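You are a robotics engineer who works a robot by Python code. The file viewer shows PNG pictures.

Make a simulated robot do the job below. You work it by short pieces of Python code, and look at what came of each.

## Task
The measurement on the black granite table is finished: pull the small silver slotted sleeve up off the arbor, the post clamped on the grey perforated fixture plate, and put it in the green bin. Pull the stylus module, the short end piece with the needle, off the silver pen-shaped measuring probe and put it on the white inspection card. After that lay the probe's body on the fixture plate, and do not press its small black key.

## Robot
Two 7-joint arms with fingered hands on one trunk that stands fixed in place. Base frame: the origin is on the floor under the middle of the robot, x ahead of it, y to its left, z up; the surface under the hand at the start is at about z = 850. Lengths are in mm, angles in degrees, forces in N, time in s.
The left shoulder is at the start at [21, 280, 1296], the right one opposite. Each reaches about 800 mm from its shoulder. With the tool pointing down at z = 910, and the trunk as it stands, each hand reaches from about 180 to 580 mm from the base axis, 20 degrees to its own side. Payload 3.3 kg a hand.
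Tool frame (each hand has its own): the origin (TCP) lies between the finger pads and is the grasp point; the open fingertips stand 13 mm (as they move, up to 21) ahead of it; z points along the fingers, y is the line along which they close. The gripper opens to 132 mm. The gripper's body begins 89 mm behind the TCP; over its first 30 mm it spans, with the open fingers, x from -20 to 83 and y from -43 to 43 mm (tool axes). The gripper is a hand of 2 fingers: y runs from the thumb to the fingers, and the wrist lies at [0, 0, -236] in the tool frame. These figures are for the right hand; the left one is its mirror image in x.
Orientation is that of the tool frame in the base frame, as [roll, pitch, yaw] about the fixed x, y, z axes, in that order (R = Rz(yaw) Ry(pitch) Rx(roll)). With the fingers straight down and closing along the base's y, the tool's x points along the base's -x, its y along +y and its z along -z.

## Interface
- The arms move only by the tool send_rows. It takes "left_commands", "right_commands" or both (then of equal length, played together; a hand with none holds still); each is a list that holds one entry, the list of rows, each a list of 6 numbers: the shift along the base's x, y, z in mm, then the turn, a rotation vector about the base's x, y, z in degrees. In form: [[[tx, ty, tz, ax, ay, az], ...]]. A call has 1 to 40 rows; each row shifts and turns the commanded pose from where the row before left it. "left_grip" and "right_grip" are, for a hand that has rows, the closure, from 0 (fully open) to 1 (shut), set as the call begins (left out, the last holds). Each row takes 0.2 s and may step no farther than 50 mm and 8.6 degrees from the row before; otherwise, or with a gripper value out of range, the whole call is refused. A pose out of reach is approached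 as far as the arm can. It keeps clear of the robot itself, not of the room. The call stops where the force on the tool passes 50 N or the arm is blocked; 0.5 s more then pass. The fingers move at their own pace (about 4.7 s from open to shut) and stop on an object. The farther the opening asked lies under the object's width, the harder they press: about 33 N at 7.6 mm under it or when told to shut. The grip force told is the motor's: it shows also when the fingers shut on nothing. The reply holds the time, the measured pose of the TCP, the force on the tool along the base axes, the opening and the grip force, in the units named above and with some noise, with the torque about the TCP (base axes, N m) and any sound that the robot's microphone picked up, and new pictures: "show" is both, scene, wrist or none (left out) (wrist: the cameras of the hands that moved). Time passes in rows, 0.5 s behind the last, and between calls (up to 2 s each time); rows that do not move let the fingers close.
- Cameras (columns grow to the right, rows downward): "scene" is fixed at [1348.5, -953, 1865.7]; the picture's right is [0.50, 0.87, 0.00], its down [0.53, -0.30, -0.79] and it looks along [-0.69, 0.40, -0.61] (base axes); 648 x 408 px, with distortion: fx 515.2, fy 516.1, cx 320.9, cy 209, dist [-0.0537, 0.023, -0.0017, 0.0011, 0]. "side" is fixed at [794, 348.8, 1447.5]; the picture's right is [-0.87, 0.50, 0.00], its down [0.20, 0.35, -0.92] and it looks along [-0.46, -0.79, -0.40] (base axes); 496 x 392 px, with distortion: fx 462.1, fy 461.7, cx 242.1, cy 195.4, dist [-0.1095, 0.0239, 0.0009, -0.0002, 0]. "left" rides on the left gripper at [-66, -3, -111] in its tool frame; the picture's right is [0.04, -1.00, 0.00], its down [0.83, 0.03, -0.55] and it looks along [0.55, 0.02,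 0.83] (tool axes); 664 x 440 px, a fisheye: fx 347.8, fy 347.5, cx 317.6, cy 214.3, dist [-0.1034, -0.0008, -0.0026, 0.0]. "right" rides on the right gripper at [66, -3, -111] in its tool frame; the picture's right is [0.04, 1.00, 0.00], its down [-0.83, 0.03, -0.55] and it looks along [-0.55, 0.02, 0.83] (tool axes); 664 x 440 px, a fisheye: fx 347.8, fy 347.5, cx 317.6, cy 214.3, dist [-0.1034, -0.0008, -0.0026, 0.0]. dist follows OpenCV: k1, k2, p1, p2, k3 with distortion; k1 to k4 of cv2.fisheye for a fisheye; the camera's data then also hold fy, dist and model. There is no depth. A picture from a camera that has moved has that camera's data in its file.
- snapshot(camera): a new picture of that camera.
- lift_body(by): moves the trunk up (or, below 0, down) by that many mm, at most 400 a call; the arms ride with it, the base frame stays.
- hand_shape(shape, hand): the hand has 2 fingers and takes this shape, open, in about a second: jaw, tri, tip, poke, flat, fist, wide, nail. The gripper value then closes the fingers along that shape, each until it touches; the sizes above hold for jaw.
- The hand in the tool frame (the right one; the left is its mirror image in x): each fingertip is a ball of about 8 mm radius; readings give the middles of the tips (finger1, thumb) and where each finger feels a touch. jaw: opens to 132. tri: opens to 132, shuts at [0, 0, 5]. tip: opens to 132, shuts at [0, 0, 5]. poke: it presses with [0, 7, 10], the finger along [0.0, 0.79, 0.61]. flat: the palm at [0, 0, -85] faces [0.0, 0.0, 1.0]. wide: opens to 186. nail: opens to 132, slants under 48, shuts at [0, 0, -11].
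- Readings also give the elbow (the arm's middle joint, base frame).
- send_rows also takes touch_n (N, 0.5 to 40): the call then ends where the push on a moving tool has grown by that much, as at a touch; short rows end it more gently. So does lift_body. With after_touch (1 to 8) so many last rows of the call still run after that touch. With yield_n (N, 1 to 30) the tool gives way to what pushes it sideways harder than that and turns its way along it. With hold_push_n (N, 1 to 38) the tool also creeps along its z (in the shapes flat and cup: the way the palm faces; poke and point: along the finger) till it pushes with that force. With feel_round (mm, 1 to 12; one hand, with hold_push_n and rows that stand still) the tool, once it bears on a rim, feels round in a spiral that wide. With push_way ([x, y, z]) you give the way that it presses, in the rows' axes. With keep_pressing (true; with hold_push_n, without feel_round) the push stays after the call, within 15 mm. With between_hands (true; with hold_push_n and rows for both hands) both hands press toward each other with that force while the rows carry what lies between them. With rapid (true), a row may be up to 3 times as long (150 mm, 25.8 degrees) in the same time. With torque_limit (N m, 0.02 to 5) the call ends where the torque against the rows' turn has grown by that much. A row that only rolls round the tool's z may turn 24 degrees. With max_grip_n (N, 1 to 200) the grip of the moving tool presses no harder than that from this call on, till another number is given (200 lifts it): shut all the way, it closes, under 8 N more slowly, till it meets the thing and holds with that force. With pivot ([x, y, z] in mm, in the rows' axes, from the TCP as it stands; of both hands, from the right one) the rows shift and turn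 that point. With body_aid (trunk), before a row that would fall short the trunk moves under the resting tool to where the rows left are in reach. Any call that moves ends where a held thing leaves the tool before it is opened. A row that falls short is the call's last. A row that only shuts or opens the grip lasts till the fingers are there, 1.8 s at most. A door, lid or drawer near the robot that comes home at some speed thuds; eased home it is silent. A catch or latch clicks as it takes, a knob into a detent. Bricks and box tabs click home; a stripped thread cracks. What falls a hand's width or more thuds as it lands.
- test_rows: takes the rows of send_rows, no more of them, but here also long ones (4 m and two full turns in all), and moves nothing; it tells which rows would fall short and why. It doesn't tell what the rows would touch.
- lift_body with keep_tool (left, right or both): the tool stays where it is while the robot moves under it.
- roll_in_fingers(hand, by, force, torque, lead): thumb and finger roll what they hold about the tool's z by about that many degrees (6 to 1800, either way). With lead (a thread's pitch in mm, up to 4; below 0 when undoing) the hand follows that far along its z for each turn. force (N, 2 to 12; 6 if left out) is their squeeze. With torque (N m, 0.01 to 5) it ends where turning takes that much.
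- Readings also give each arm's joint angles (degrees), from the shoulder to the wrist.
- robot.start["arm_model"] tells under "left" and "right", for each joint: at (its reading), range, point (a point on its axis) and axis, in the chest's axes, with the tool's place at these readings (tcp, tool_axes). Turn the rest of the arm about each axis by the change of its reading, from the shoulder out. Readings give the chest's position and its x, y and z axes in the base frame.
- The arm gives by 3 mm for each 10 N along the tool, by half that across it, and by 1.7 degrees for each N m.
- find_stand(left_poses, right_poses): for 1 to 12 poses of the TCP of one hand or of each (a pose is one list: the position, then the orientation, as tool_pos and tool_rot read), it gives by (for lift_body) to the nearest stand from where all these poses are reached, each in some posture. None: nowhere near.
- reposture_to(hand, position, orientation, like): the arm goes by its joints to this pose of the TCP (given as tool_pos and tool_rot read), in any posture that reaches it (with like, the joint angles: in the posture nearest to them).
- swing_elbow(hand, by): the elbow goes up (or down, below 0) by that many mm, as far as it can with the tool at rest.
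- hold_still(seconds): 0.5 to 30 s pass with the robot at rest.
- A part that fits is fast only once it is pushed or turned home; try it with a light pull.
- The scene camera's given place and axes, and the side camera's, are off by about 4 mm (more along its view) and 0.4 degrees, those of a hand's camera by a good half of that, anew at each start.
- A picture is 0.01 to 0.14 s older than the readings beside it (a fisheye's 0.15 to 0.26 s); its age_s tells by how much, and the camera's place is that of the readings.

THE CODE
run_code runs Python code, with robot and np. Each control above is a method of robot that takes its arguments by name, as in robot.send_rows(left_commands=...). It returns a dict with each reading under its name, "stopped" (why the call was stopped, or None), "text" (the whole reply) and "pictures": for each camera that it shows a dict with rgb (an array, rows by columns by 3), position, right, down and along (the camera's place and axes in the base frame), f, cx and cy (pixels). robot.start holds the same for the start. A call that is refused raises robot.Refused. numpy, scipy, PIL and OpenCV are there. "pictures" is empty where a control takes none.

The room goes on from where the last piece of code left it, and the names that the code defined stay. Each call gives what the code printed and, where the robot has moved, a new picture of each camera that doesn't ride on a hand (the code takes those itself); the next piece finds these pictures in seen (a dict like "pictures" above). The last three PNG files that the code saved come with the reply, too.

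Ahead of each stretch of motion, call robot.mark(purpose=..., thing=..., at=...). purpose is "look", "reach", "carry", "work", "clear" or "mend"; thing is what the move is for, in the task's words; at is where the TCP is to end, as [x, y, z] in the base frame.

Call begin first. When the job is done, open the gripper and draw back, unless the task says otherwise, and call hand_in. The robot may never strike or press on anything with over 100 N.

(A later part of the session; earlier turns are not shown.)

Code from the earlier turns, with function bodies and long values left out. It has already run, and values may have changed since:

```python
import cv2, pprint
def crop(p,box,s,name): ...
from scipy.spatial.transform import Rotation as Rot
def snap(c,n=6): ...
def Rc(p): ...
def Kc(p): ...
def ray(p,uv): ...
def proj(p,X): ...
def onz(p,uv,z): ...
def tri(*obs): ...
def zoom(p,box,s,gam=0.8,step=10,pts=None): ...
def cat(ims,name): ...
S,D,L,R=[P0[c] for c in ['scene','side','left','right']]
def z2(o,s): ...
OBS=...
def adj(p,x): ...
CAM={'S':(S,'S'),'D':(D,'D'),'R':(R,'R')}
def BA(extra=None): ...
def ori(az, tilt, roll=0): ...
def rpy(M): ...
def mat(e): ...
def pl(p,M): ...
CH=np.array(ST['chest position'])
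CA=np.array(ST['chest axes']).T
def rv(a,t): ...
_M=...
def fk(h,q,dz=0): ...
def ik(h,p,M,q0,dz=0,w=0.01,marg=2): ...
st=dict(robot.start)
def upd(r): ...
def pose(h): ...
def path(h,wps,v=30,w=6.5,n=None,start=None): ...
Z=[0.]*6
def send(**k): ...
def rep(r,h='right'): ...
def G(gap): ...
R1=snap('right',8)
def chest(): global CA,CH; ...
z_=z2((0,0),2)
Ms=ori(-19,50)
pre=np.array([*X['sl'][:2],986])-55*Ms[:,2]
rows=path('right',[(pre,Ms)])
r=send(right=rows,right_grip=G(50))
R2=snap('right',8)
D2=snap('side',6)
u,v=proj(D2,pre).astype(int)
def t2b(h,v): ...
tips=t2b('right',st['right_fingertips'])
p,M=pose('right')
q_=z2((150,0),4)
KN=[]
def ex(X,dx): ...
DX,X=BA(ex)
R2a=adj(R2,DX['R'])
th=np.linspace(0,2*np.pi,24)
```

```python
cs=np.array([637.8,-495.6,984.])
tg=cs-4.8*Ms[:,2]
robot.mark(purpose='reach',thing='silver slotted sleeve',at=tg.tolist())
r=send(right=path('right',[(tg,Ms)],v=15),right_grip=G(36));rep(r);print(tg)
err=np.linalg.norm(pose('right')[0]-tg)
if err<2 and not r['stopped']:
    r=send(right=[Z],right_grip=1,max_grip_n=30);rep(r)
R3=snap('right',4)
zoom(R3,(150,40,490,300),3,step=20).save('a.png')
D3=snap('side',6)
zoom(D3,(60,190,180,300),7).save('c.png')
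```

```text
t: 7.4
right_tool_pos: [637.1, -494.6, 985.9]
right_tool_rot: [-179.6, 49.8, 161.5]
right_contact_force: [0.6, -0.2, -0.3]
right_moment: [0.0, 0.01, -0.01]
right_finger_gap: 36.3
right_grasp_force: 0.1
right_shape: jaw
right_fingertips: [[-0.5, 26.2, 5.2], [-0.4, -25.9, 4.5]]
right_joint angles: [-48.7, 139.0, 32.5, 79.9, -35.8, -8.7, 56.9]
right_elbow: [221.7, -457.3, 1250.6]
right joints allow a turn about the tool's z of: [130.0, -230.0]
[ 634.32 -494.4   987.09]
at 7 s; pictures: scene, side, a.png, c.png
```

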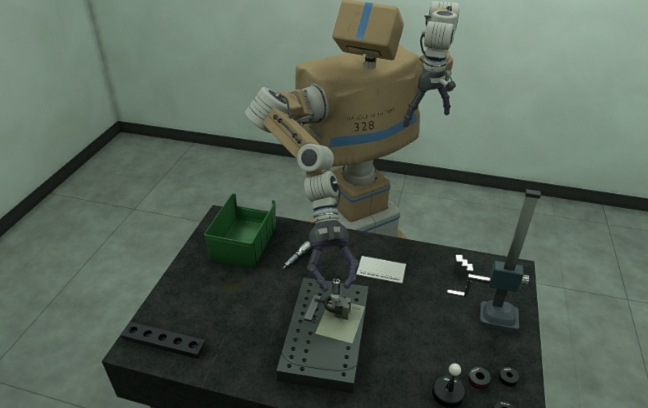

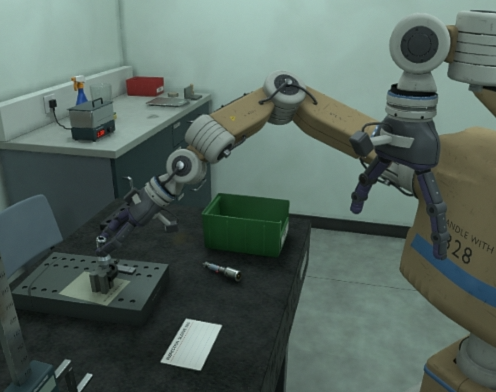

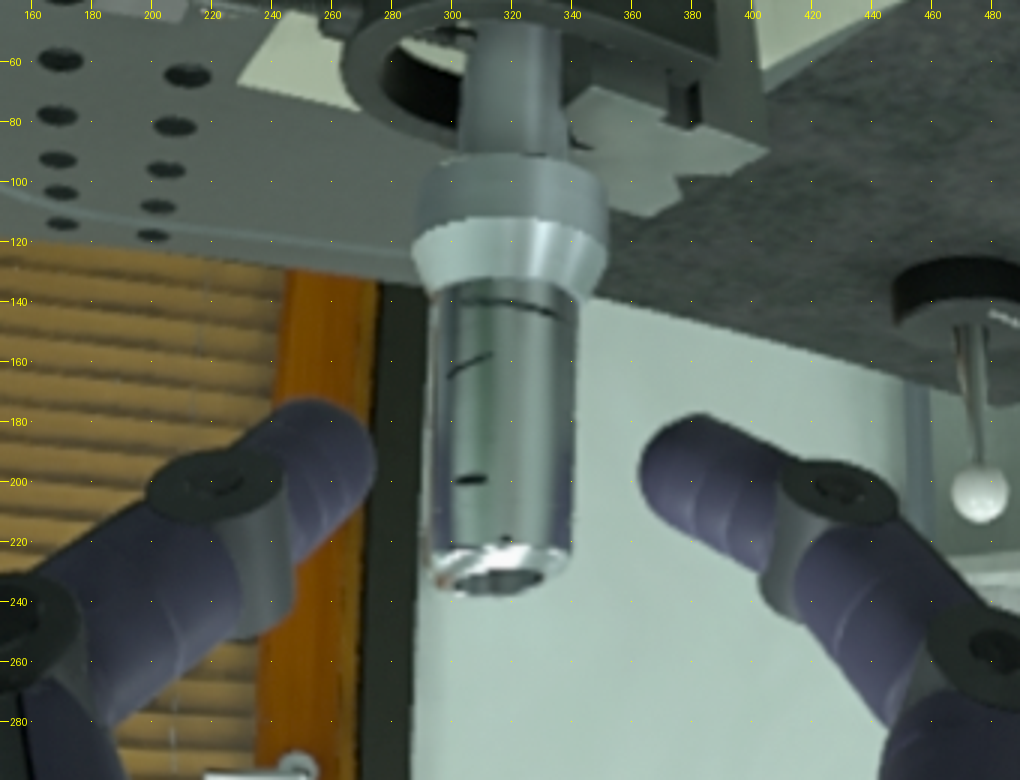

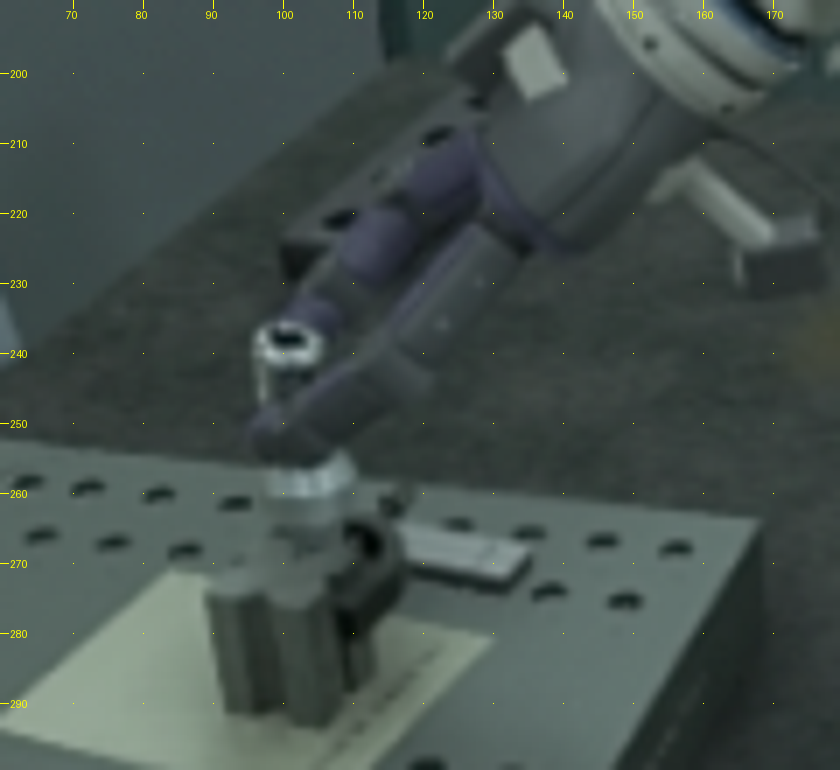

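```python
p,M=pose('right');print((R3['position']-p)@M, R3['position']-R2['position'])
Da=adj(D3,DX['D'])
tips=t2b('right',[[0,26,4.8],[0,-26,4.8],[0,0,4.8]]);print(tips)
S3=adj(snap('scene',6),DX['S'])
cat([zoom(Da,(85,222,125,272),14,gam=.6,pts=list(tips)+[X['sl'],X['sl']-[0,0,18]]),zoom(S3,(312,262,360,312),14,gam=.6,pts=list(tips)+[X['sl'],X['sl']-[0,0,18]])],'a.png')
zoom(adj(R3,DX['R']),(220,110,420,250),6,pts=[np.array([637.3,-495.4,1001.3])+[9.5*np.cos(t),9.5*np.sin(t),-k] for k in (3,20,38) for t in th]+list(tips)).save('b.png')
print(r['chest position'],r['chest axes'])
```

```text
[  65.02   -4.34 -111.62] [ 36.9 -16.8 -34.4]
[[ 648.95 -471.18  982.68]
 [ 632.18 -520.41  982.92]
 [ 640.57 -495.8   982.8 ]]
[14.1, -2.3, 1125.2] [[0.9986, 0.0001, -0.0526], [0.0, 1.0, 0.0022], [0.0526, -0.0022, 0.9986]]
at 7 s; pictures: a.png, b.png
```

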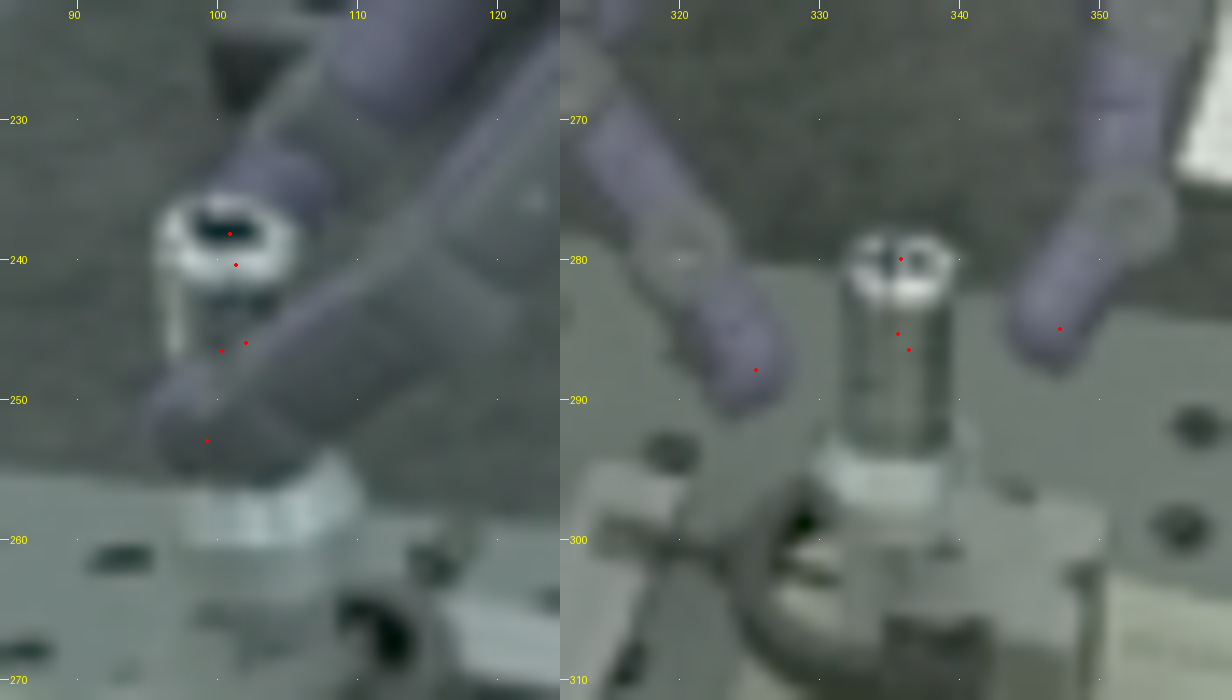

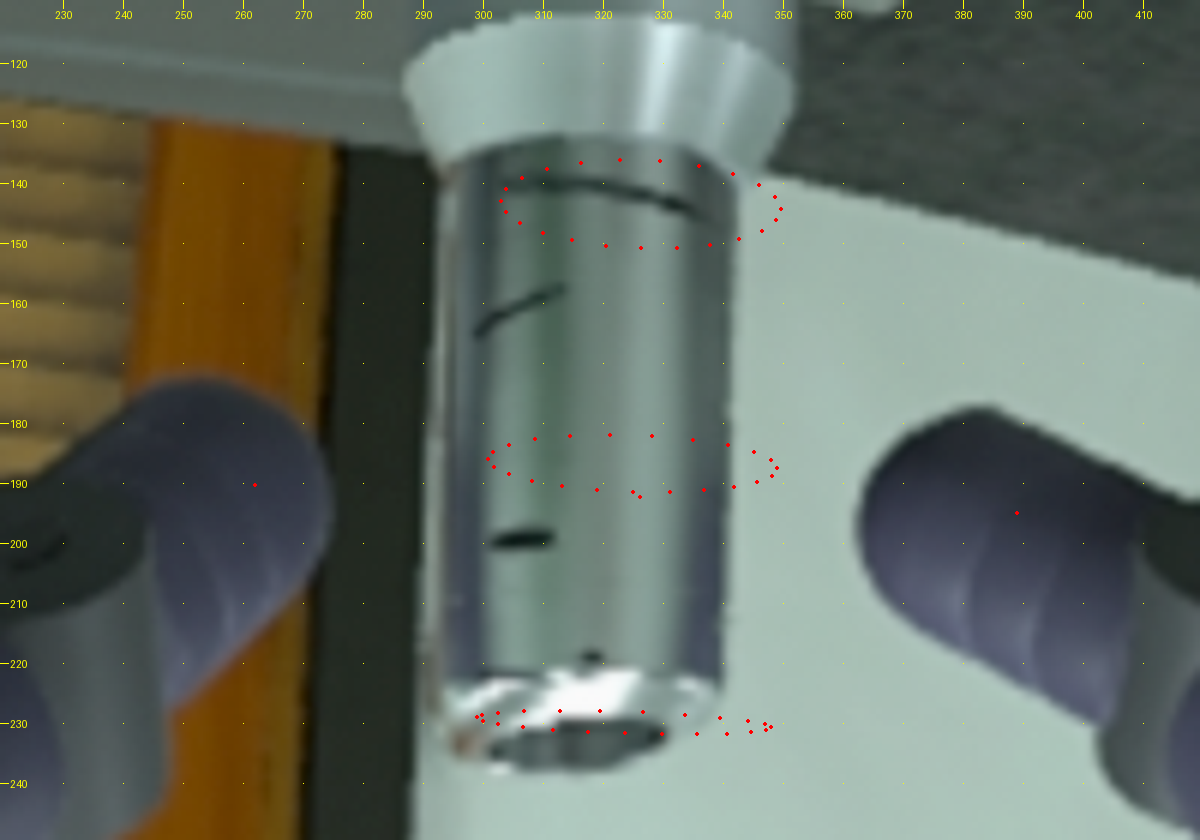

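```python
TP={'R':([381.6,-421,1221.3],[180,0,179.9]),'R1':([380.2,-420.5,1050.9],[179.9,-.1,179.9]),'R2':([597.7,-480.8,1022.3],[-179.7,50,161]),'R3':([637.1,-494.6,985.9],[-179.6,49.8,161.5])}
r=send(right=[[-2.0,0.5,0,0,0,0],Z,Z,Z,Z,Z],right_grip=1,max_grip_n=30);rep(r)
R4=snap('right',3)
zoom(R4,(150,40,490,300),3,step=20).save('a.png')
p,M=pose('right');print((R4['position']-p)@M)
```

```text
t: 8.8
right_tool_pos: [634.9, -494.2, 986.5]
right_tool_rot: [-179.8, 49.8, 161.4]
right_contact_force: [0.0, -0.5, 0.9]
right_mean force: [-0.19, -0.71, 0.05]
right_moment: [0.0, 0.02, 0.0]
right_finger_gap: 16.3
right_grasp_force: 30.4
right_shape: jaw
right_fingertips: [[-0.1, 15.2, 3.3], [-0.1, -12.8, 4.1]]
right_touch: [[0.3, 10.7, 4.3], [0.0, -8.5, 2.6]]
right_joint angles: [-48.5, 138.7, 32.4, 80.8, -35.9, -9.4, 57.2]
right_elbow: [223.9, -457.5, 1250.7]
right joints allow a turn about the tool's z of: [130.0, -240.0]
[  66.42   -2.59 -111.28]
at 9 s; pictures: scene, side, a.png
```

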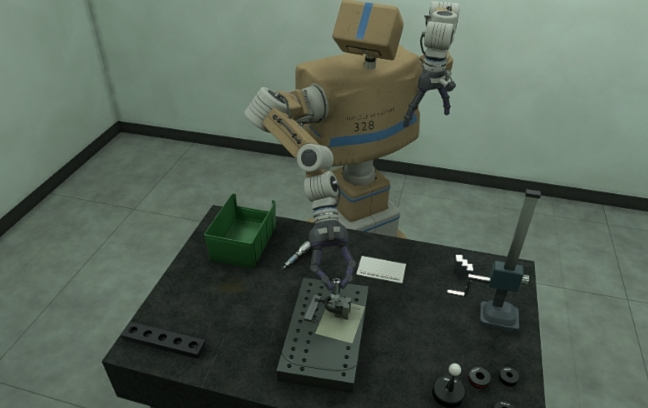

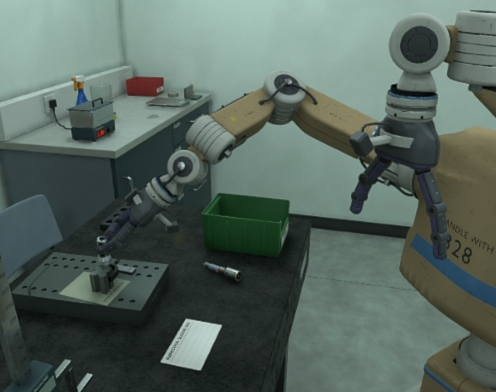

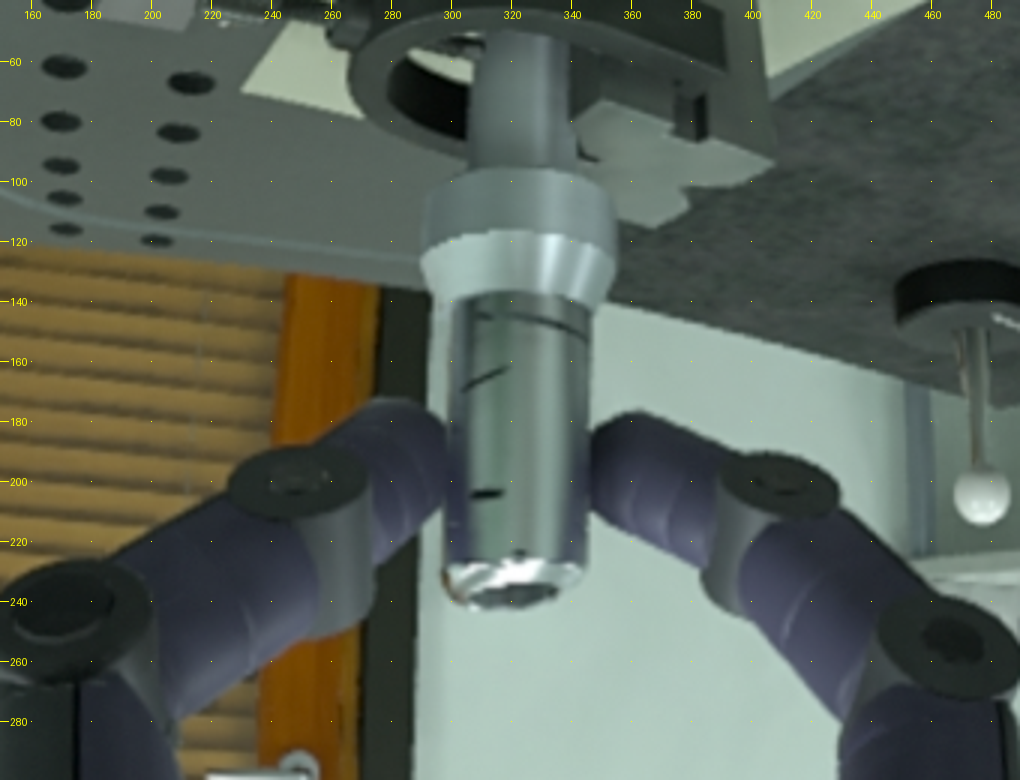

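```python
robot.mark(purpose='work',thing='silver slotted sleeve',at=[635,-494,1045])
r=send(right=[[0,0,2,0,0,0]]*7);rep(r)
R5=snap('right',3)
zoom(R5,(150,40,490,300),3,step=20).save('a.png')
```

```text
t: 10.6
right_tool_pos: [633.2, -495.0, 1000.9]
right_tool_rot: [-179.6, 50.0, 161.4]
right_contact_force: [0.2, -0.6, 0.0]
right_moment: [-0.01, 0.01, 0.0]
right_finger_gap: 16.5
right_grasp_force: 29.8
right_shape: jaw
right_fingertips: [[-0.1, 15.2, 3.3], [-0.1, -12.8, 4.1]]
right_touch: [[-0.6, 12.2, 3.8], [0.0, -7.6, 3.2]]
right_joint angles: [-46.5, 138.9, 32.5, 80.6, -37.4, -7.9, 57.0]
right_elbow: [220.1, -457.3, 1256.9]
right joints allow a turn about the tool's z of: [130.0, -230.0]
at 11 s; pictures: scene, side, a.png
```

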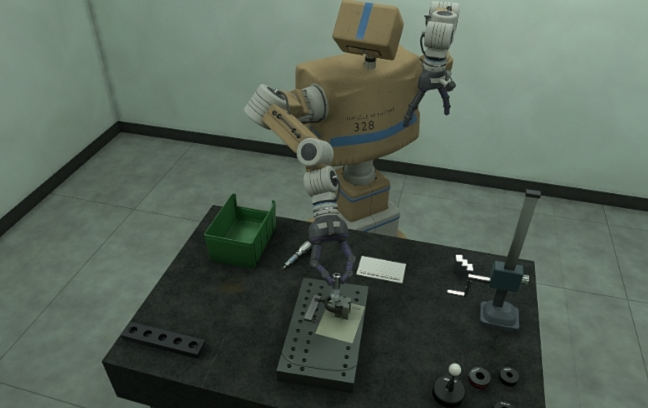

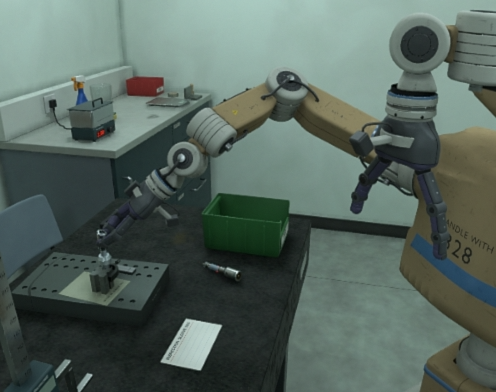

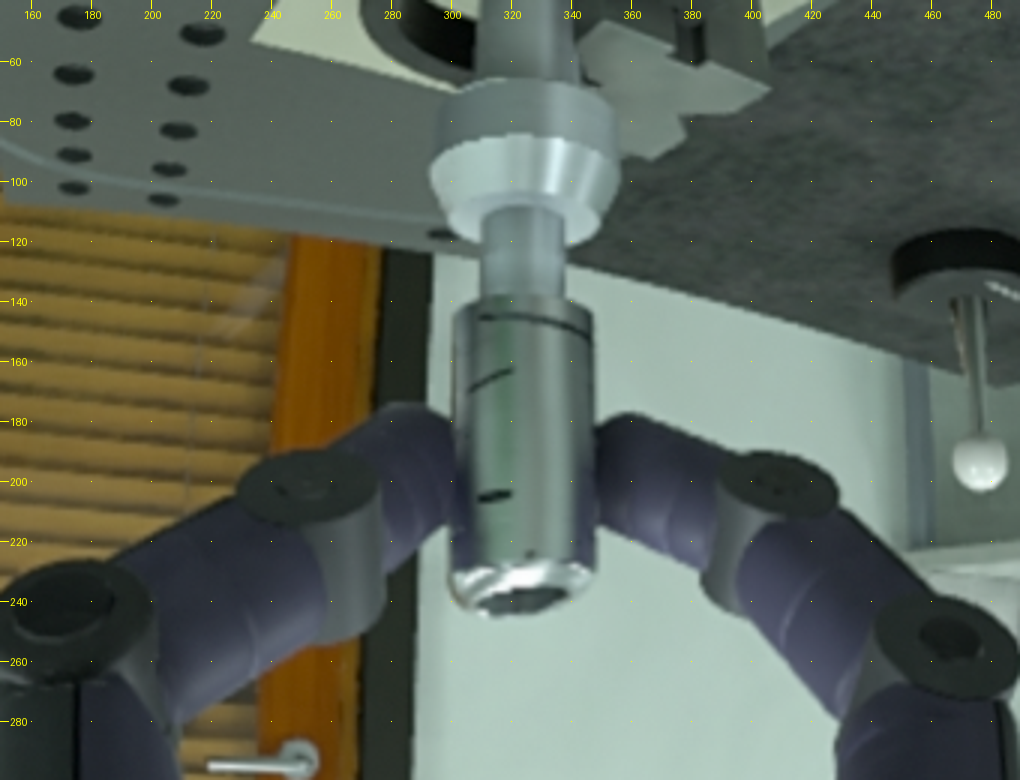

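```python
MOUNT={'right':(np.array([66.,-3,-111]),M.T@Rc(R4))}
Ml=mat(robot.start['left_tool_rot']);MOUNT['left']=(np.array([-66.,-3,-111]),Ml.T@Rc(L))
MOUNT['right']=(MOUNT['right'][0],mat([180,0,179.9]).T@Rc(R))
print(MOUNT)
def camat(pic,h,p,M):
    q=dict(pic);q['position']=np.array(p)+M@MOUNT[h][0];q['right'],q['down'],q['along']=(M@MOUNT[h][1]).T;return q
for k,pic in dict(R=R,R1=R1,R2=R2,R3=R3).items(): CAM[k]=(camat(pic,'right',TP[k][0],mat(TP[k][1])),'R')
w_=z2((150,40),3)
for n,uv in dict(h5=w_(63,224),n1=w_(236,80),sl=(315.3,233.5)).items(): OBS[n]['R3']=uv
RT=camat(R,'right',[0,0,0],np.eye(3))
KN=[(RT,'R',np.array([[0,32.8,4.7],[0,-32.9,4.7],[0,74,4.7],[0,-74.5,5],[0,26.1,4.8],[0,-26.1,4.8]]),np.array([[399,198.3],[237.5,192.5],[483,202],[150.5,191.5],[382.5,197.7],[254.3,192.3]]))]
DX,X=BA(ex);pprint.pprint(DX);pprint.pprint(X);print(ex(X,DX))
RTa=adj(RT,DX['R'])
def onx0(uv):
    o,d=ray(RTa,uv);return o-d*o[0]/d[0]
print('knuckles gap50',onx0(z_(272,495)),onx0(z_(986,520)),onx0(z_(410,400)),onx0(z_(886,406)))
print('knuckles closed',onx0(w_(72,607)),onx0(w_(950,638)))
bc=np.mean([X[k] for k in ['b1','b2','b3','b4']],0);print(bc)
Mb=ori(-115,-10)
p,M=pose('right')
rows=[[0,0,z,0,0,0] for z in (4,8,12,16)]
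rows+=path('right',[(p+[-25,-5,62],Ms),([330,-565,1025],ori(-100,-3)),([bc[0],bc[1],975],Mb),([bc[0],bc[1],890],Mb)],start=(p+[0,0,40],M),v=32,w=7)
print(len(rows));print(robot.test_rows(right_commands=[rows+[[0,0,-25,0,0,0]]])['text'])
```

```text
{'right': (array([  66.,   -3., -111.]), array([[ 0.04, -0.83, -0.55],
       [ 1.  ,  0.04,  0.02],
       [ 0.  , -0.55,  0.83]])), 'left': (array([ -66.,   -3., -111.]), array([[ 0.04,  0.83,  0.55],
       [-1.  ,  0.03,  0.02],
       [-0.  , -0.55,  0.83]]))}
cost 33.99463677542101 230
{'D': array([ 1.65,  1.25, -7.14,  0.11, -0.15,  0.02]),
 'L': array([ 0.,  0., -0., -0.,  0.,  0.]),
 'R': array([-0.69, -0.29, -6.86,  0.27,  0.13,  0.16]),
 'S': array([ 1.47,  1.08, -1.65, -0.34,  0.13, -0.34])}
{'b1': array([ 365.71, -596.06,  947.93]),
 'b2': array([ 269.35, -691.98,  947.87]),
 'b3': array([ 131.88, -551.48,  948.02]),
 'b4': array([ 222.21, -459.36,  947.87]),
 'cA': array([ 465.  , -301.18,  848.67]),
 'cB': array([ 555.64, -209.39,  848.63]),
 'cC': array([ 611.34, -264.31,  848.62]),
 'cD': array([ 519.94, -356.18,  848.74]),
 'h1': array([ 524.77, -503.47,  888.38]),
 'h2': array([ 549.02, -483.46,  888.29]),
 'h3': array([ 610.17, -412.02,  888.37]),
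 'h4': array([ 629.54, -428.34,  888.29]),
 'h5': array([ 721.23, -666.04,  888.36]),
 'h6': array([ 799.77, -571.96,  888.34]),
 'n1': array([ 670.7 , -570.95,  888.43]),
 'n2': array([ 660.06, -421.74,  888.56]),
 'n3': array([ 738.28, -509.83,  888.41]),
 'n4': array([ 591.94, -482.96,  888.3 ]),
 'p1': array([ 493.64, -507.3 ,  888.06]),
 'p2': array([ 604.88, -374.93,  888.2 ]),
 'p3': array([ 829.2 , -563.54,  888.17]),
 'p4': array([ 718.11, -696.51,  888.34]),
 'ruby': array([ 407.25, -534.26,  852.61]),
 'sl': array([ 637.84, -495.96,  998.86])}
[-0.9  -0.13  0.98  0.05 -1.09  0.49  0.75 -0.62 -0.12 -0.32  0.44  0.45]
knuckles gap50 [  0.   -64.28 -34.34] [  0.    61.5  -35.08] [  0.   -46.19  -1.49] [-0.   52.77  2.88]
knuckles closed [  0.   -50.09 -29.86] [  0.    51.66 -30.7 ]
[ 247.29 -574.72  947.92]
26
every row is in reach
right fingertips at the last pose, as now bent (base frame): [[262.0, -581.0, 861.0], [235.0, -568.0, 861.0]]
at 11 s; pictures: scene, side
```

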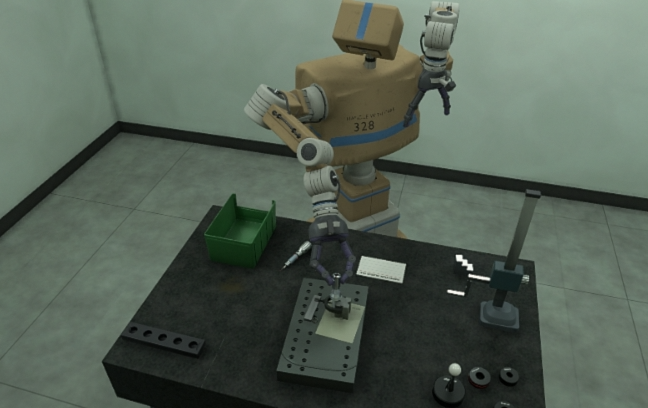

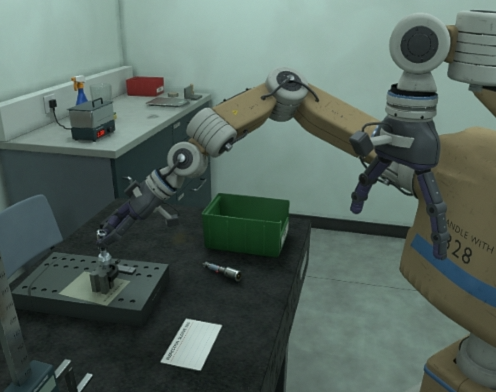

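```python
def hsnap(h,n=4):
    return adj(camat(snap(h,n),h,*pose(h)),DX[h[0].upper()])
r=send(right=[[0,0,z,0,0,0] for z in (4,8,10,10,8,4)]);rep(r)
assert not r['stopped'] and r['right_finger_gap']>12 and np.linalg.norm(r['right_contact_force'])<4
zoom(hsnap('right',2),(150,0,490,300),2,step=20).save('a.png')
robot.mark(purpose='carry',thing='silver slotted sleeve',at=[bc[0],bc[1],875])
rows=path('right',[([330,-565,1030],ori(-100,-3)),([bc[0],bc[1],980],Mb),([bc[0],bc[1],895],Mb)],v=32,w=7)
r=send(right=rows);rep(r)
zoom(hsnap('right',3),(0,0,664,440),2,step=50).save('b.png')
```

```text
t: 12.3
right_tool_pos: [633.3, -495.3, 1045.9]
right_tool_rot: [-179.8, 49.9, 161.3]
right_contact_force: [0.0, 0.1, -1.1]
right_moment: [-0.03, -0.02, -0.01]
right_finger_gap: 16.5
right_grasp_force: 30.1
right_shape: jaw
right_fingertips: [[-0.1, 15.2, 3.3], [-0.3, -13.1, 2.7]]
right_touch: [[-0.6, 10.9, 4.7], [0.7, -8.5, 2.5]]
right_joint angles: [-43.0, 139.5, 36.2, 77.3, -43.3, -3.4, 54.2]
right_elbow: [214.0, -455.6, 1271.1]
right joints allow a turn about the tool's z of: [140.0, -230.0]
t: 16.8
right_tool_pos: [246.8, -573.8, 894.2]
right_tool_rot: [-180.0, -9.9, 64.9]
right_contact_force: [0.4, 0.1, 0.3]
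right_moment: [-0.01, 0.01, -0.01]
right_finger_gap: 16.6
right_grasp_force: 30.5
right_shape: jaw
right_fingertips: [[-0.1, 15.2, 3.3], [-0.3, -13.1, 2.7]]
right_touch: [[0.6, 12.1, 3.8], [-0.1, -8.1, 2.6]]
right_joint angles: [16.5, 116.6, -29.7, 101.4, -64.7, 30.7, 123.0]
right_elbow: [26.1, -546.6, 1244.5]
right joints allow a turn about the tool's z of: [50.0, -320.0]
at 17 s; pictures: scene, side, a.png, b.png
```

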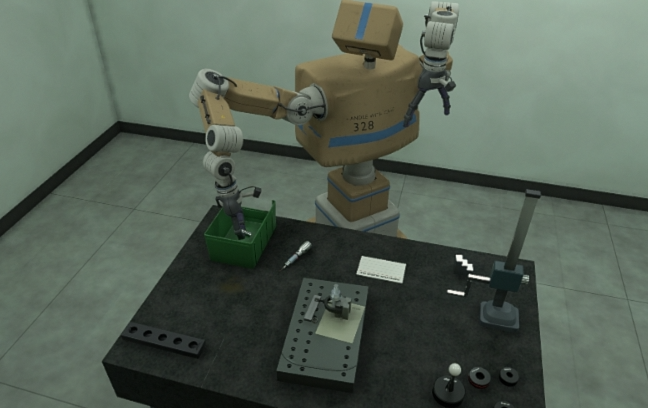

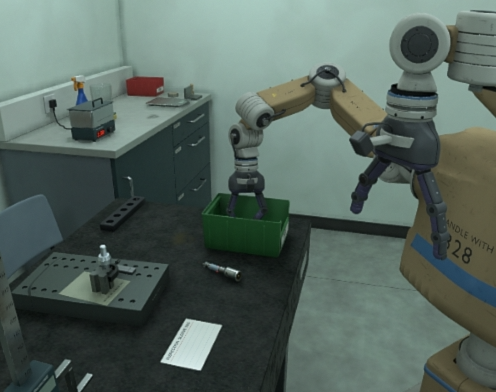

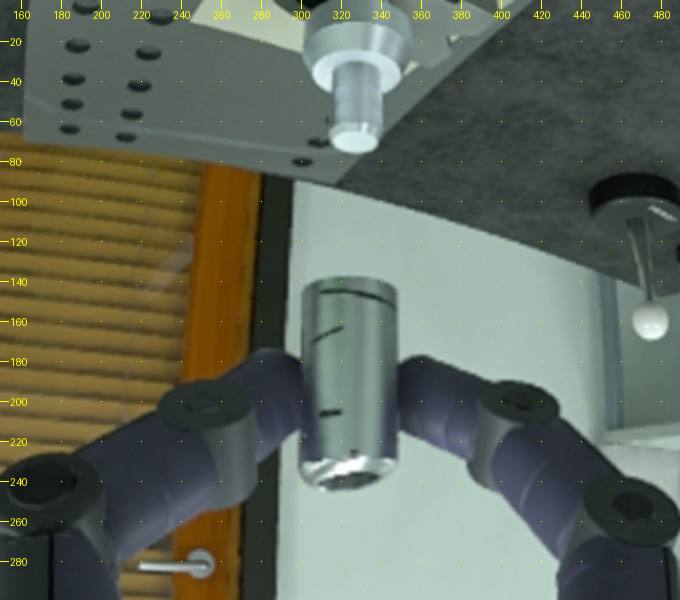

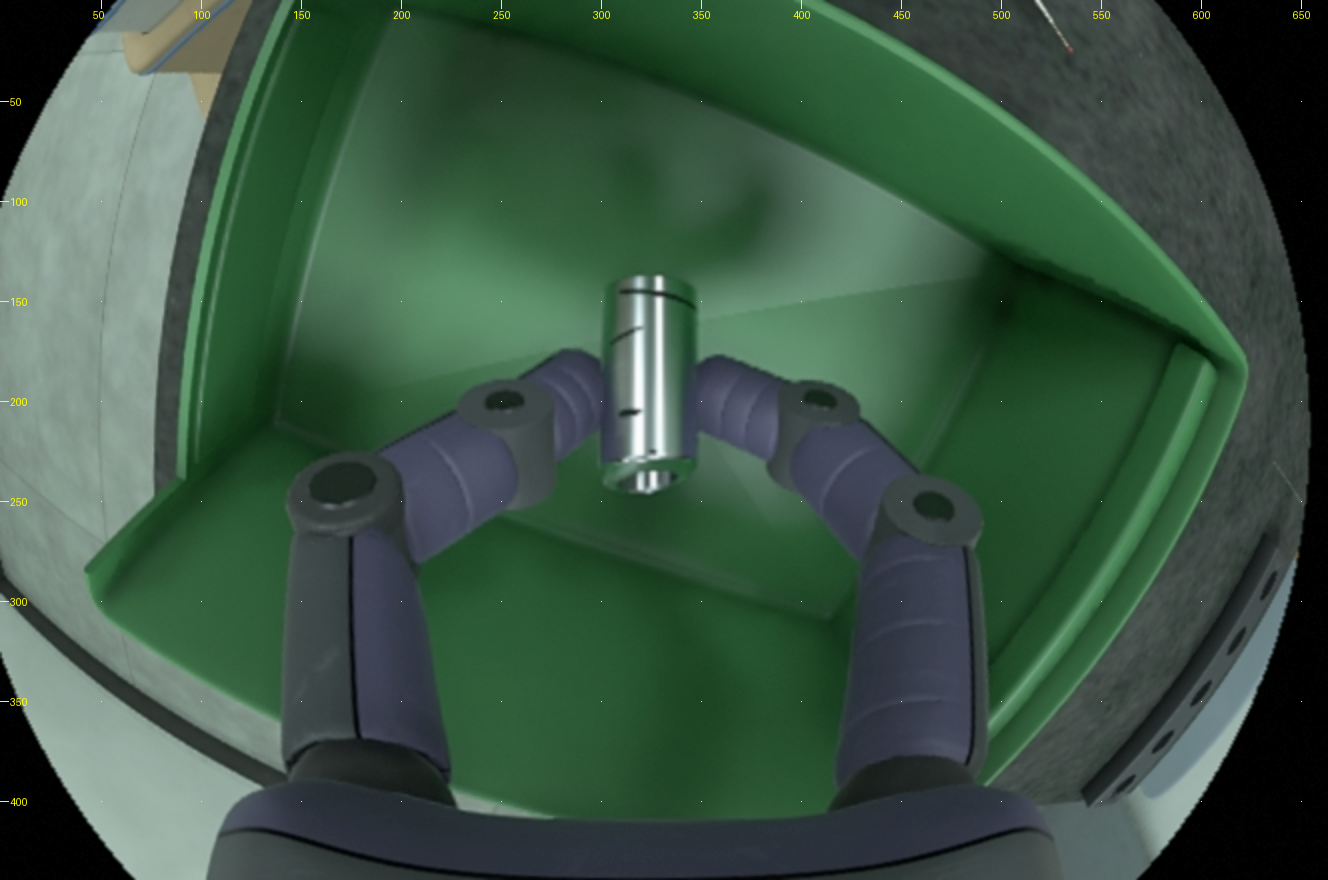

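```python
r=send(right=[[0,0,-z,0,0,0] for z in (5,5,4,3,2,2,2,2,2)],touch_n=4);rep(r)
zoom(hsnap('right',3),(150,40,490,300),3,step=20).save('a.png')
```

```text
t: 19.7
right_tool_pos: [247.5, -573.6, 868.5]
right_tool_rot: [179.9, -9.9, 64.9]
right_contact_force: [-0.6, -0.2, 0.9]
right_moment: [-0.04, 0.02, 0.01]
right_finger_gap: 0.2
right_grasp_force: 30.0
right_shape: jaw
right_fingertips: [[-0.6, 6.0, 4.7], [-0.7, -5.1, 4.8]]
right_joint angles: [16.5, 113.5, -32.2, 101.4, -62.7, 27.2, 123.2]
right_elbow: [28.9, -552.7, 1229.6]
right joints allow a turn about the tool's z of: [50.0, -320.0]
stopped in row 9 (right hand): the held thing left the tool; the commanded pose is now the measured one
at 20 s; pictures: scene, side, a.png
```

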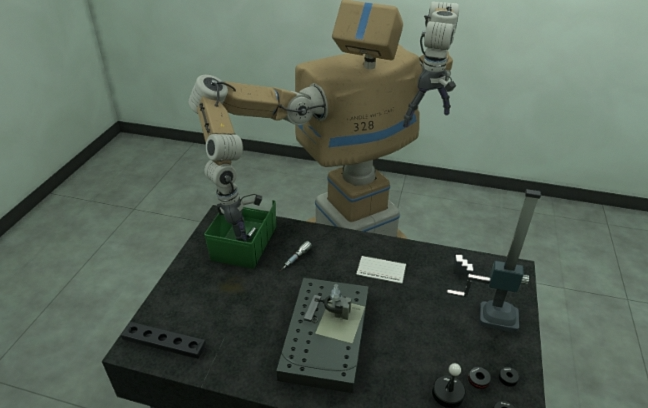

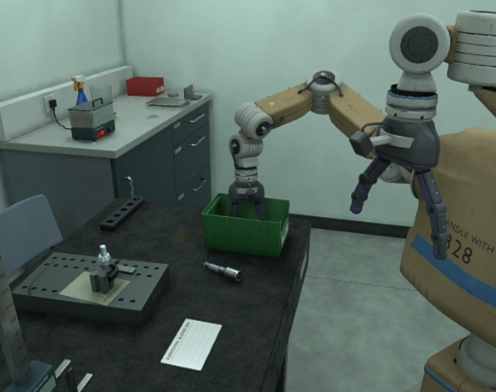

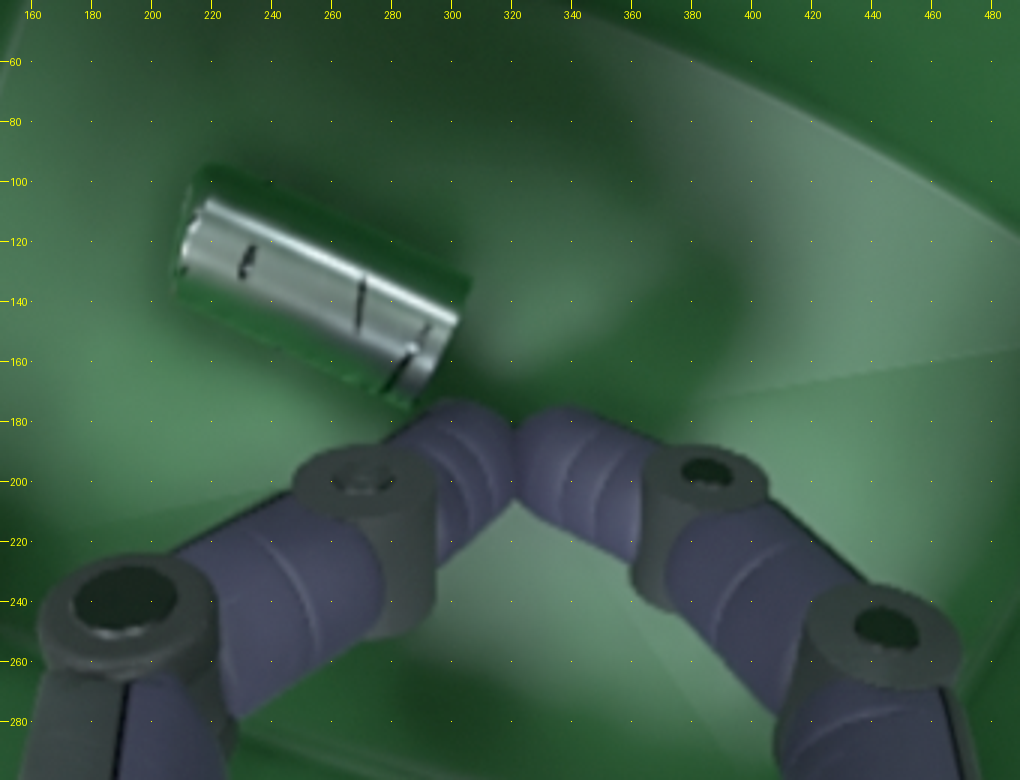

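```python
import time
e1=(X['cB']-X['cA']);e1[2]=0;e1/=np.linalg.norm(e1); e2=np.array([e1[1],-e1[0],0]); em=(X['cA']+X['cB'])/2
print(em,e1,e2)
t0=time.time()
for s in (0,25):
  for tilt in (65,72,78):
    for az in (-45,-55,-65):
        out=[]
        for d in (10,20,30,40):
            Mx=ori(az,tilt); c=em+s*e1+d*e2; c[2]=859
            out.append(robot.find_stand(left_poses=[pl(c-4*Mx[:,2],Mx)])['text'][4:])
            if out[-1]=='None':break
        print(s,tilt,az,out)
print(time.time()-t0)
```

```text
[ 510.32 -255.29  848.65] [0.7  0.71 0.  ] [ 0.71 -0.7   0.  ]
0 65 -45 ['None']
0 65 -55 ['-200.0', 'None']
0 65 -65 ['-200.0', 'None']
0 72 -45 ['None']
0 72 -55 ['-200.0', '-200.0', 'None']
0 72 -65 ['-200.0', '-200.0', '-200.0', 'None']
0 78 -45 ['-200.0', 'None']
0 78 -55 ['-300.0', '-300.0', '-200.0', '-400.0']
0 78 -65 ['-300.0', '-300.0', '-300.0', '-300.0']
25 65 -45 ['None']
25 65 -55 ['-200.0', '-200.0', 'None']
25 65 -65 ['-200.0', '-200.0', 'None']
25 72 -45 ['-200.0', '-200.0', 'None']
25 72 -55 ['-200.0', '-200.0', '-200.0', '-200.0']
25 72 -65 ['-200.0', '-200.0', '-200.0', '-200.0']
25 78 -45 ['-300.0', '-200.0', '-200.0', 'None']
25 78 -55 ['-300.0', '-300.0', '-300.0', '-300.0']
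25 78 -65 ['-300.0', '-300.0', '-300.0', '-300.0']
3.3517627716064453
at 20 s; pictures: scene, side
```

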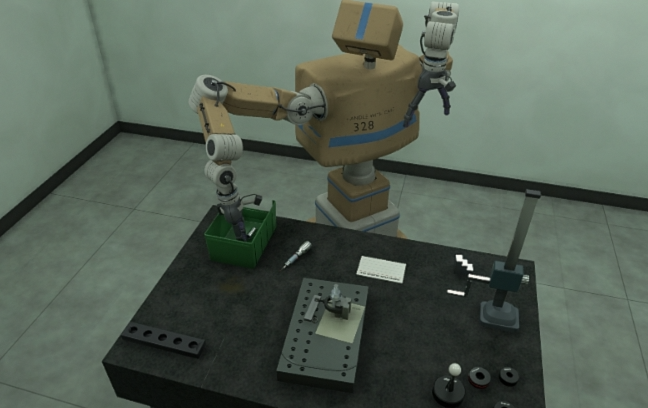

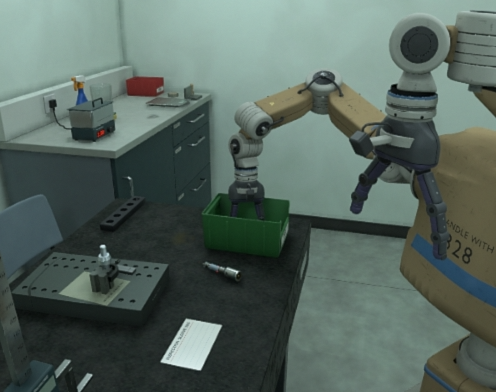

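```python
D4=adj(snap('side',8),DX['D']);S4=adj(snap('scene',8),DX['S'])
grid=[[x,0,z] for x in (-50,-25,0,25,50) for z in (0,-89,-119,-150,-180,-236)]
cat([zoom(D4,(335,0,496,270),4,gam=.6,step=20,pts=t2b('left',grid)),zoom(S4,(395,0,475,130),8,gam=.6,step=20,pts=t2b('left',grid))],'a.png')
cat([zoom(D4,(205,100,295,230),8,gam=.6,step=20,pts=t2b('right',grid)),zoom(S4,(195,125,280,250),8,gam=.6,step=20,pts=t2b('right',grid))],'b.png')
```

```text
at 20 s; pictures: a.png, b.png
```

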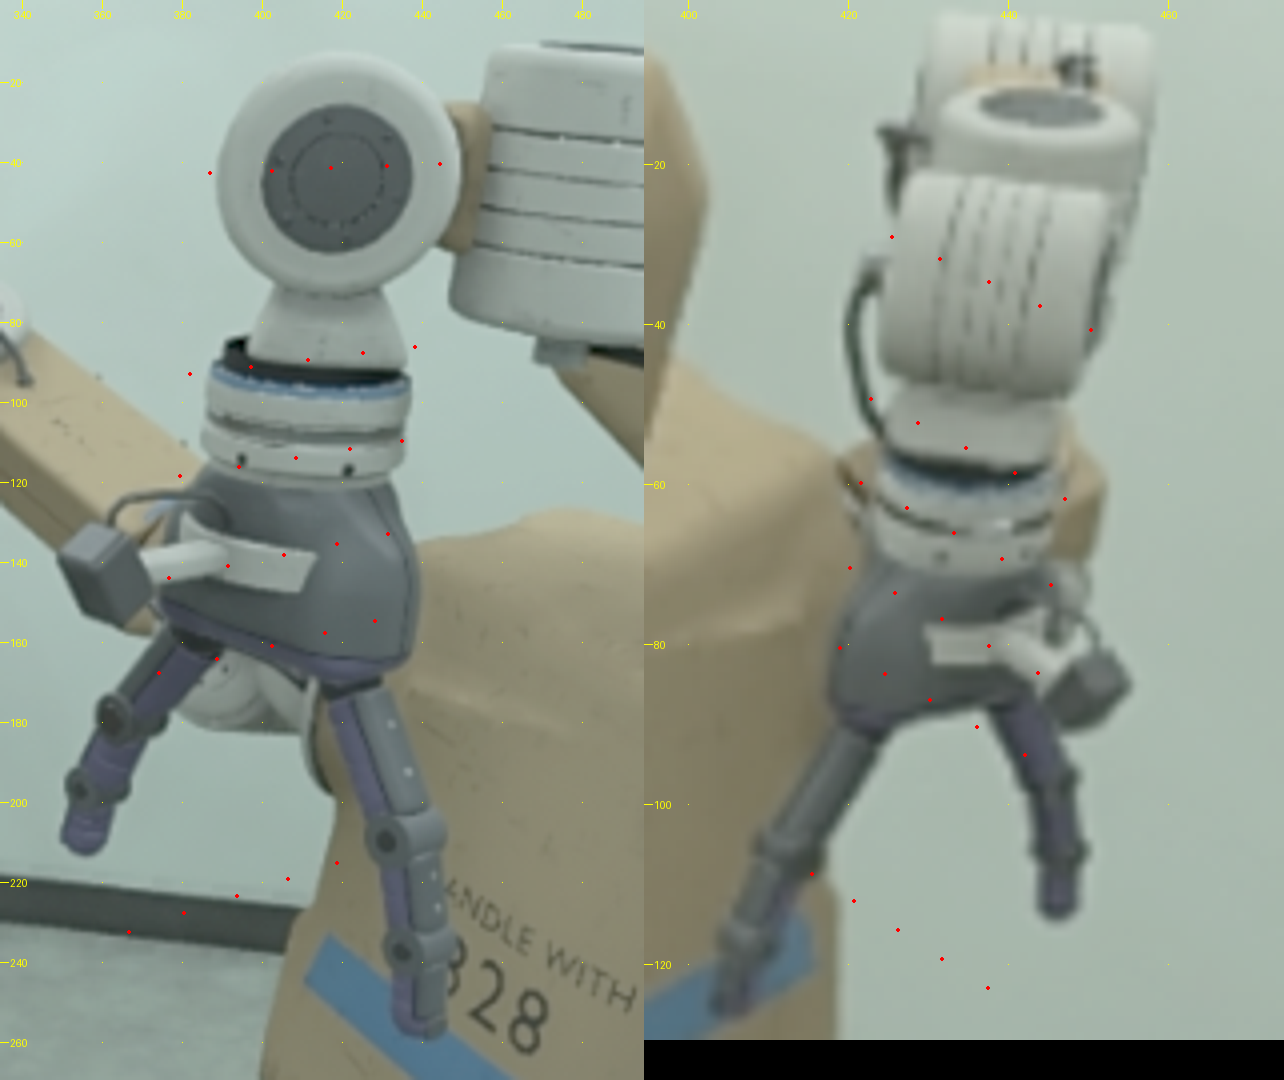

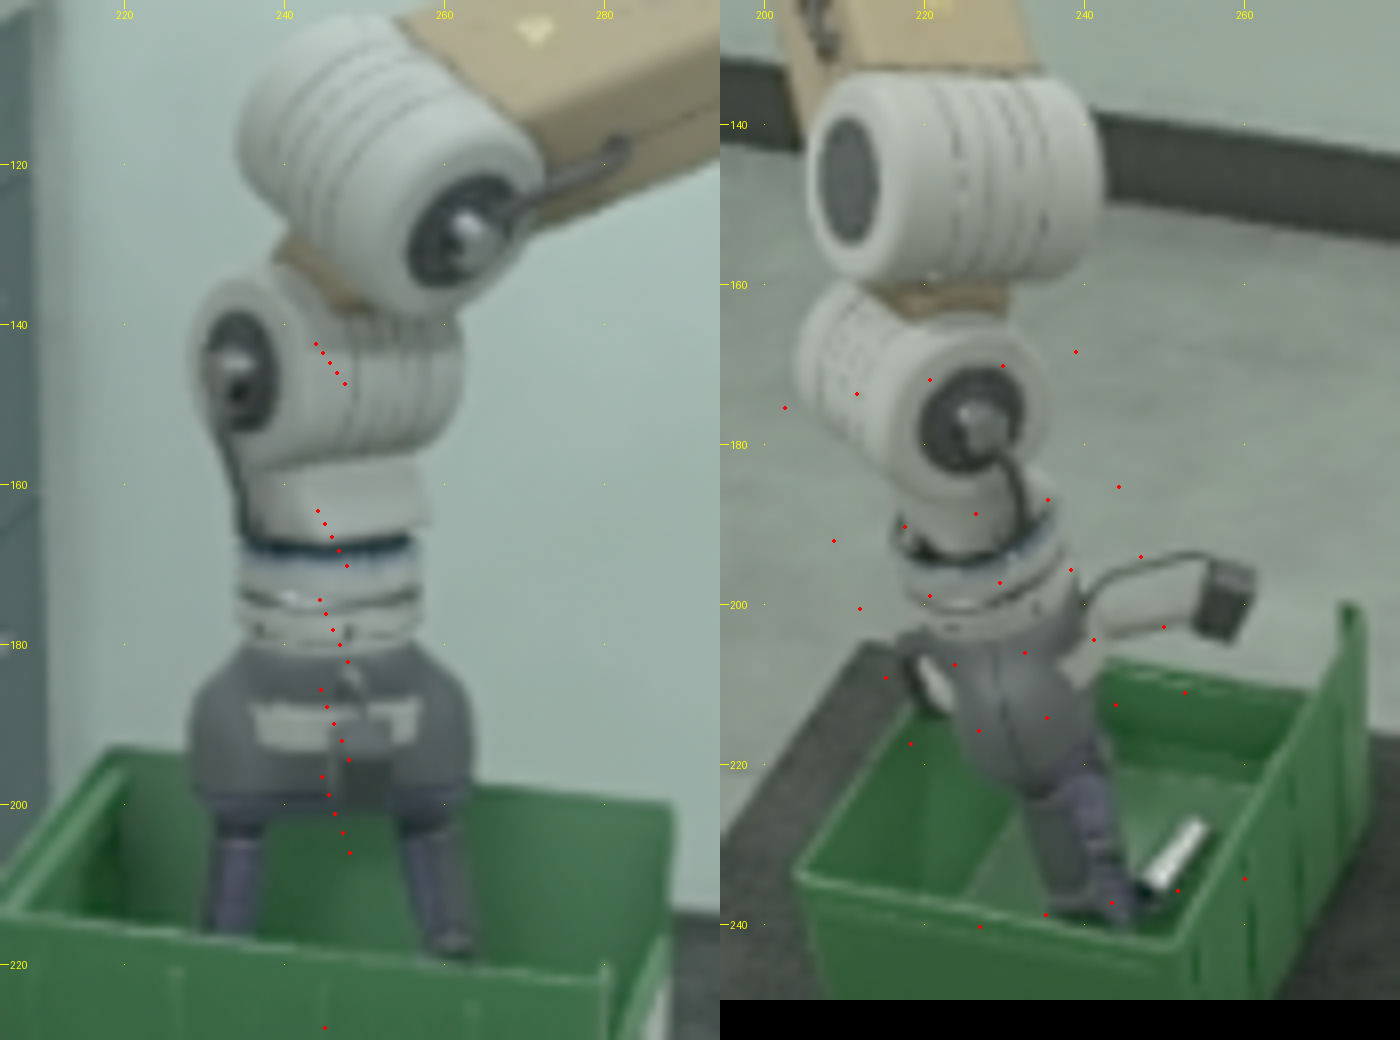

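```python
chest();CH0,CA0=CH.copy(),CA.copy()
def setchest(by):
    global CH,CA
    a=0.052+(-by)*0.0416/170; CH=np.array([13.5+(-by)*7.7/170,-2.4,1125.5+by]); CA=Rot.from_euler('y',a).as_matrix()
rng=np.random.default_rng(0)
def multi(h,p,M,n=25):
    out=[]
    for i in range(n):
        q0=rng.uniform(*_M[h]['rng'].T); q,e=ik(h,np.array(p,float),M,q0,w=0.002)
        if e<1.5: out.append((q,fk(h,q)[2][3]))
    return sorted(out,key=lambda a:a[0][0])
setchest(-220)
Mx=ori(-62,75);c=em+20*e1+38*e2;c[2]=858;print(c)
for q,el in multi('left',c-4*Mx[:,2],Mx,40): print(q,el)
print('right')
cm=em+5*e1+0*e2;cm[2]=880;ax=np.array([np.cos(np.radians(-62)),np.sin(np.radians(-62)),0])
for q,el in multi('right',cm+45*ax,ori(118,-10),30): print(q,el)
chest()
LP=[pl(c-4*Mx[:,2],Mx),pl(cm-4*Mx[:,2],Mx),pl(cm-60*ax,Mx)]
RP=[pl(cm+45*ax,ori(118,-10))]
print(robot.find_stand(left_poses=LP)['text'],robot.find_stand(left_poses=LP,right_poses=RP)['text'])
for t in (0,-10,-20):
    print(t,robot.find_stand(left_poses=LP,right_poses=RP+[pl([373,-443,866],ori(-69,t))])['text'],robot.find_stand(left_poses=LP,right_poses=RP+[pl([572,-458,906],ori(135,t))])['text'],robot.find_stand(right_poses=[pl([572,-458,906],ori(135,t))])['text'])
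```

```text
[ 551.41 -267.75  858.  ]
[ 86.31 -21.   -54.39  45.73 -31.86 -15.57 149.16] [302.07 154.63 876.75]
[ 86.31 -21.   -54.39  45.73 -31.86 -15.57 149.16] [302.07 154.63 876.75]
[ 86.31 -21.   -54.39  45.73 -31.86 -15.57 149.16] [302.07 154.63 876.75]
[ 86.31 -21.   -54.39  45.73 -31.86 -15.57 149.16] [302.07 154.63 876.76]
[ 86.31 -21.   -54.39  45.73 -31.86 -15.57 149.16] [302.07 154.63 876.76]
[ 86.31 -21.   -54.39  45.73 -31.86 -15.57 149.16] [302.07 154.63 876.76]
[ 86.31 -21.   -54.39  45.73 -31.86 -15.57 149.16] [302.07 154.63 876.76]
[ 86.57 -20.86 -55.07  45.79 -31.69 -15.26 149.86] [302.39 155.12 877.64]
[ 87.46 -20.39 -57.36  46.01 -31.09 -14.2  152.22] [303.43 156.7  880.69]
[ 89.23 -19.54 -61.84  46.47 -29.76 -12.24 156.82] [305.23 159.58 886.79]
[ 89.84 -19.28 -63.36  46.64 -29.26 -11.6  158.39] [305.77 160.48 888.92]
[ 94.13 -17.8  -73.8   47.83 -25.31  -7.61 169.08] [308.46 165.64 904.02]
[ 94.51 -17.7  -74.7   47.94 -24.93  -7.3  170.  ] [308.61 165.99 905.37]
[ 102.94  -16.84  -94.19   49.99  -15.23   -2.02 -170.  ] [308.14 169.21 935.5 ]
[ 102.94  -16.84  -94.19   49.99  -15.23   -2.02 -170.  ] [308.14 169.21 935.5 ]
[ 104.05  -16.92  -96.73   50.2   -13.8    -1.54 -167.38] [307.54 168.94 939.45]
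[ 104.56  -16.97  -97.9    50.29  -13.13   -1.34 -166.17] [307.22 168.76 941.28]
[ 104.56  -16.97  -97.9    50.29  -13.13   -1.34 -166.17] [307.22 168.76 941.28]
[ 107.9   -17.58 -105.59   50.79   -8.6    -0.26 -158.21] [304.45 166.66 952.96]
[ 110.64  -18.44 -112.07   51.05   -4.63    0.29 -151.48] [301.23 163.64 962.31]
[ 113.06  -19.49 -118.01   51.15   -0.94    0.51 -145.3 ] [297.62 159.91 970.26]
[ 115.68  -21.   -124.78   51.1     3.29    0.4  -138.24] [292.83 154.6  978.42]
right
by: -200.0 by: None
0 by: None by: None by: None
-10 by: None by: None by: None
-20 by: None by: None by: 0.0
at 20 s; pictures: scene, side
```

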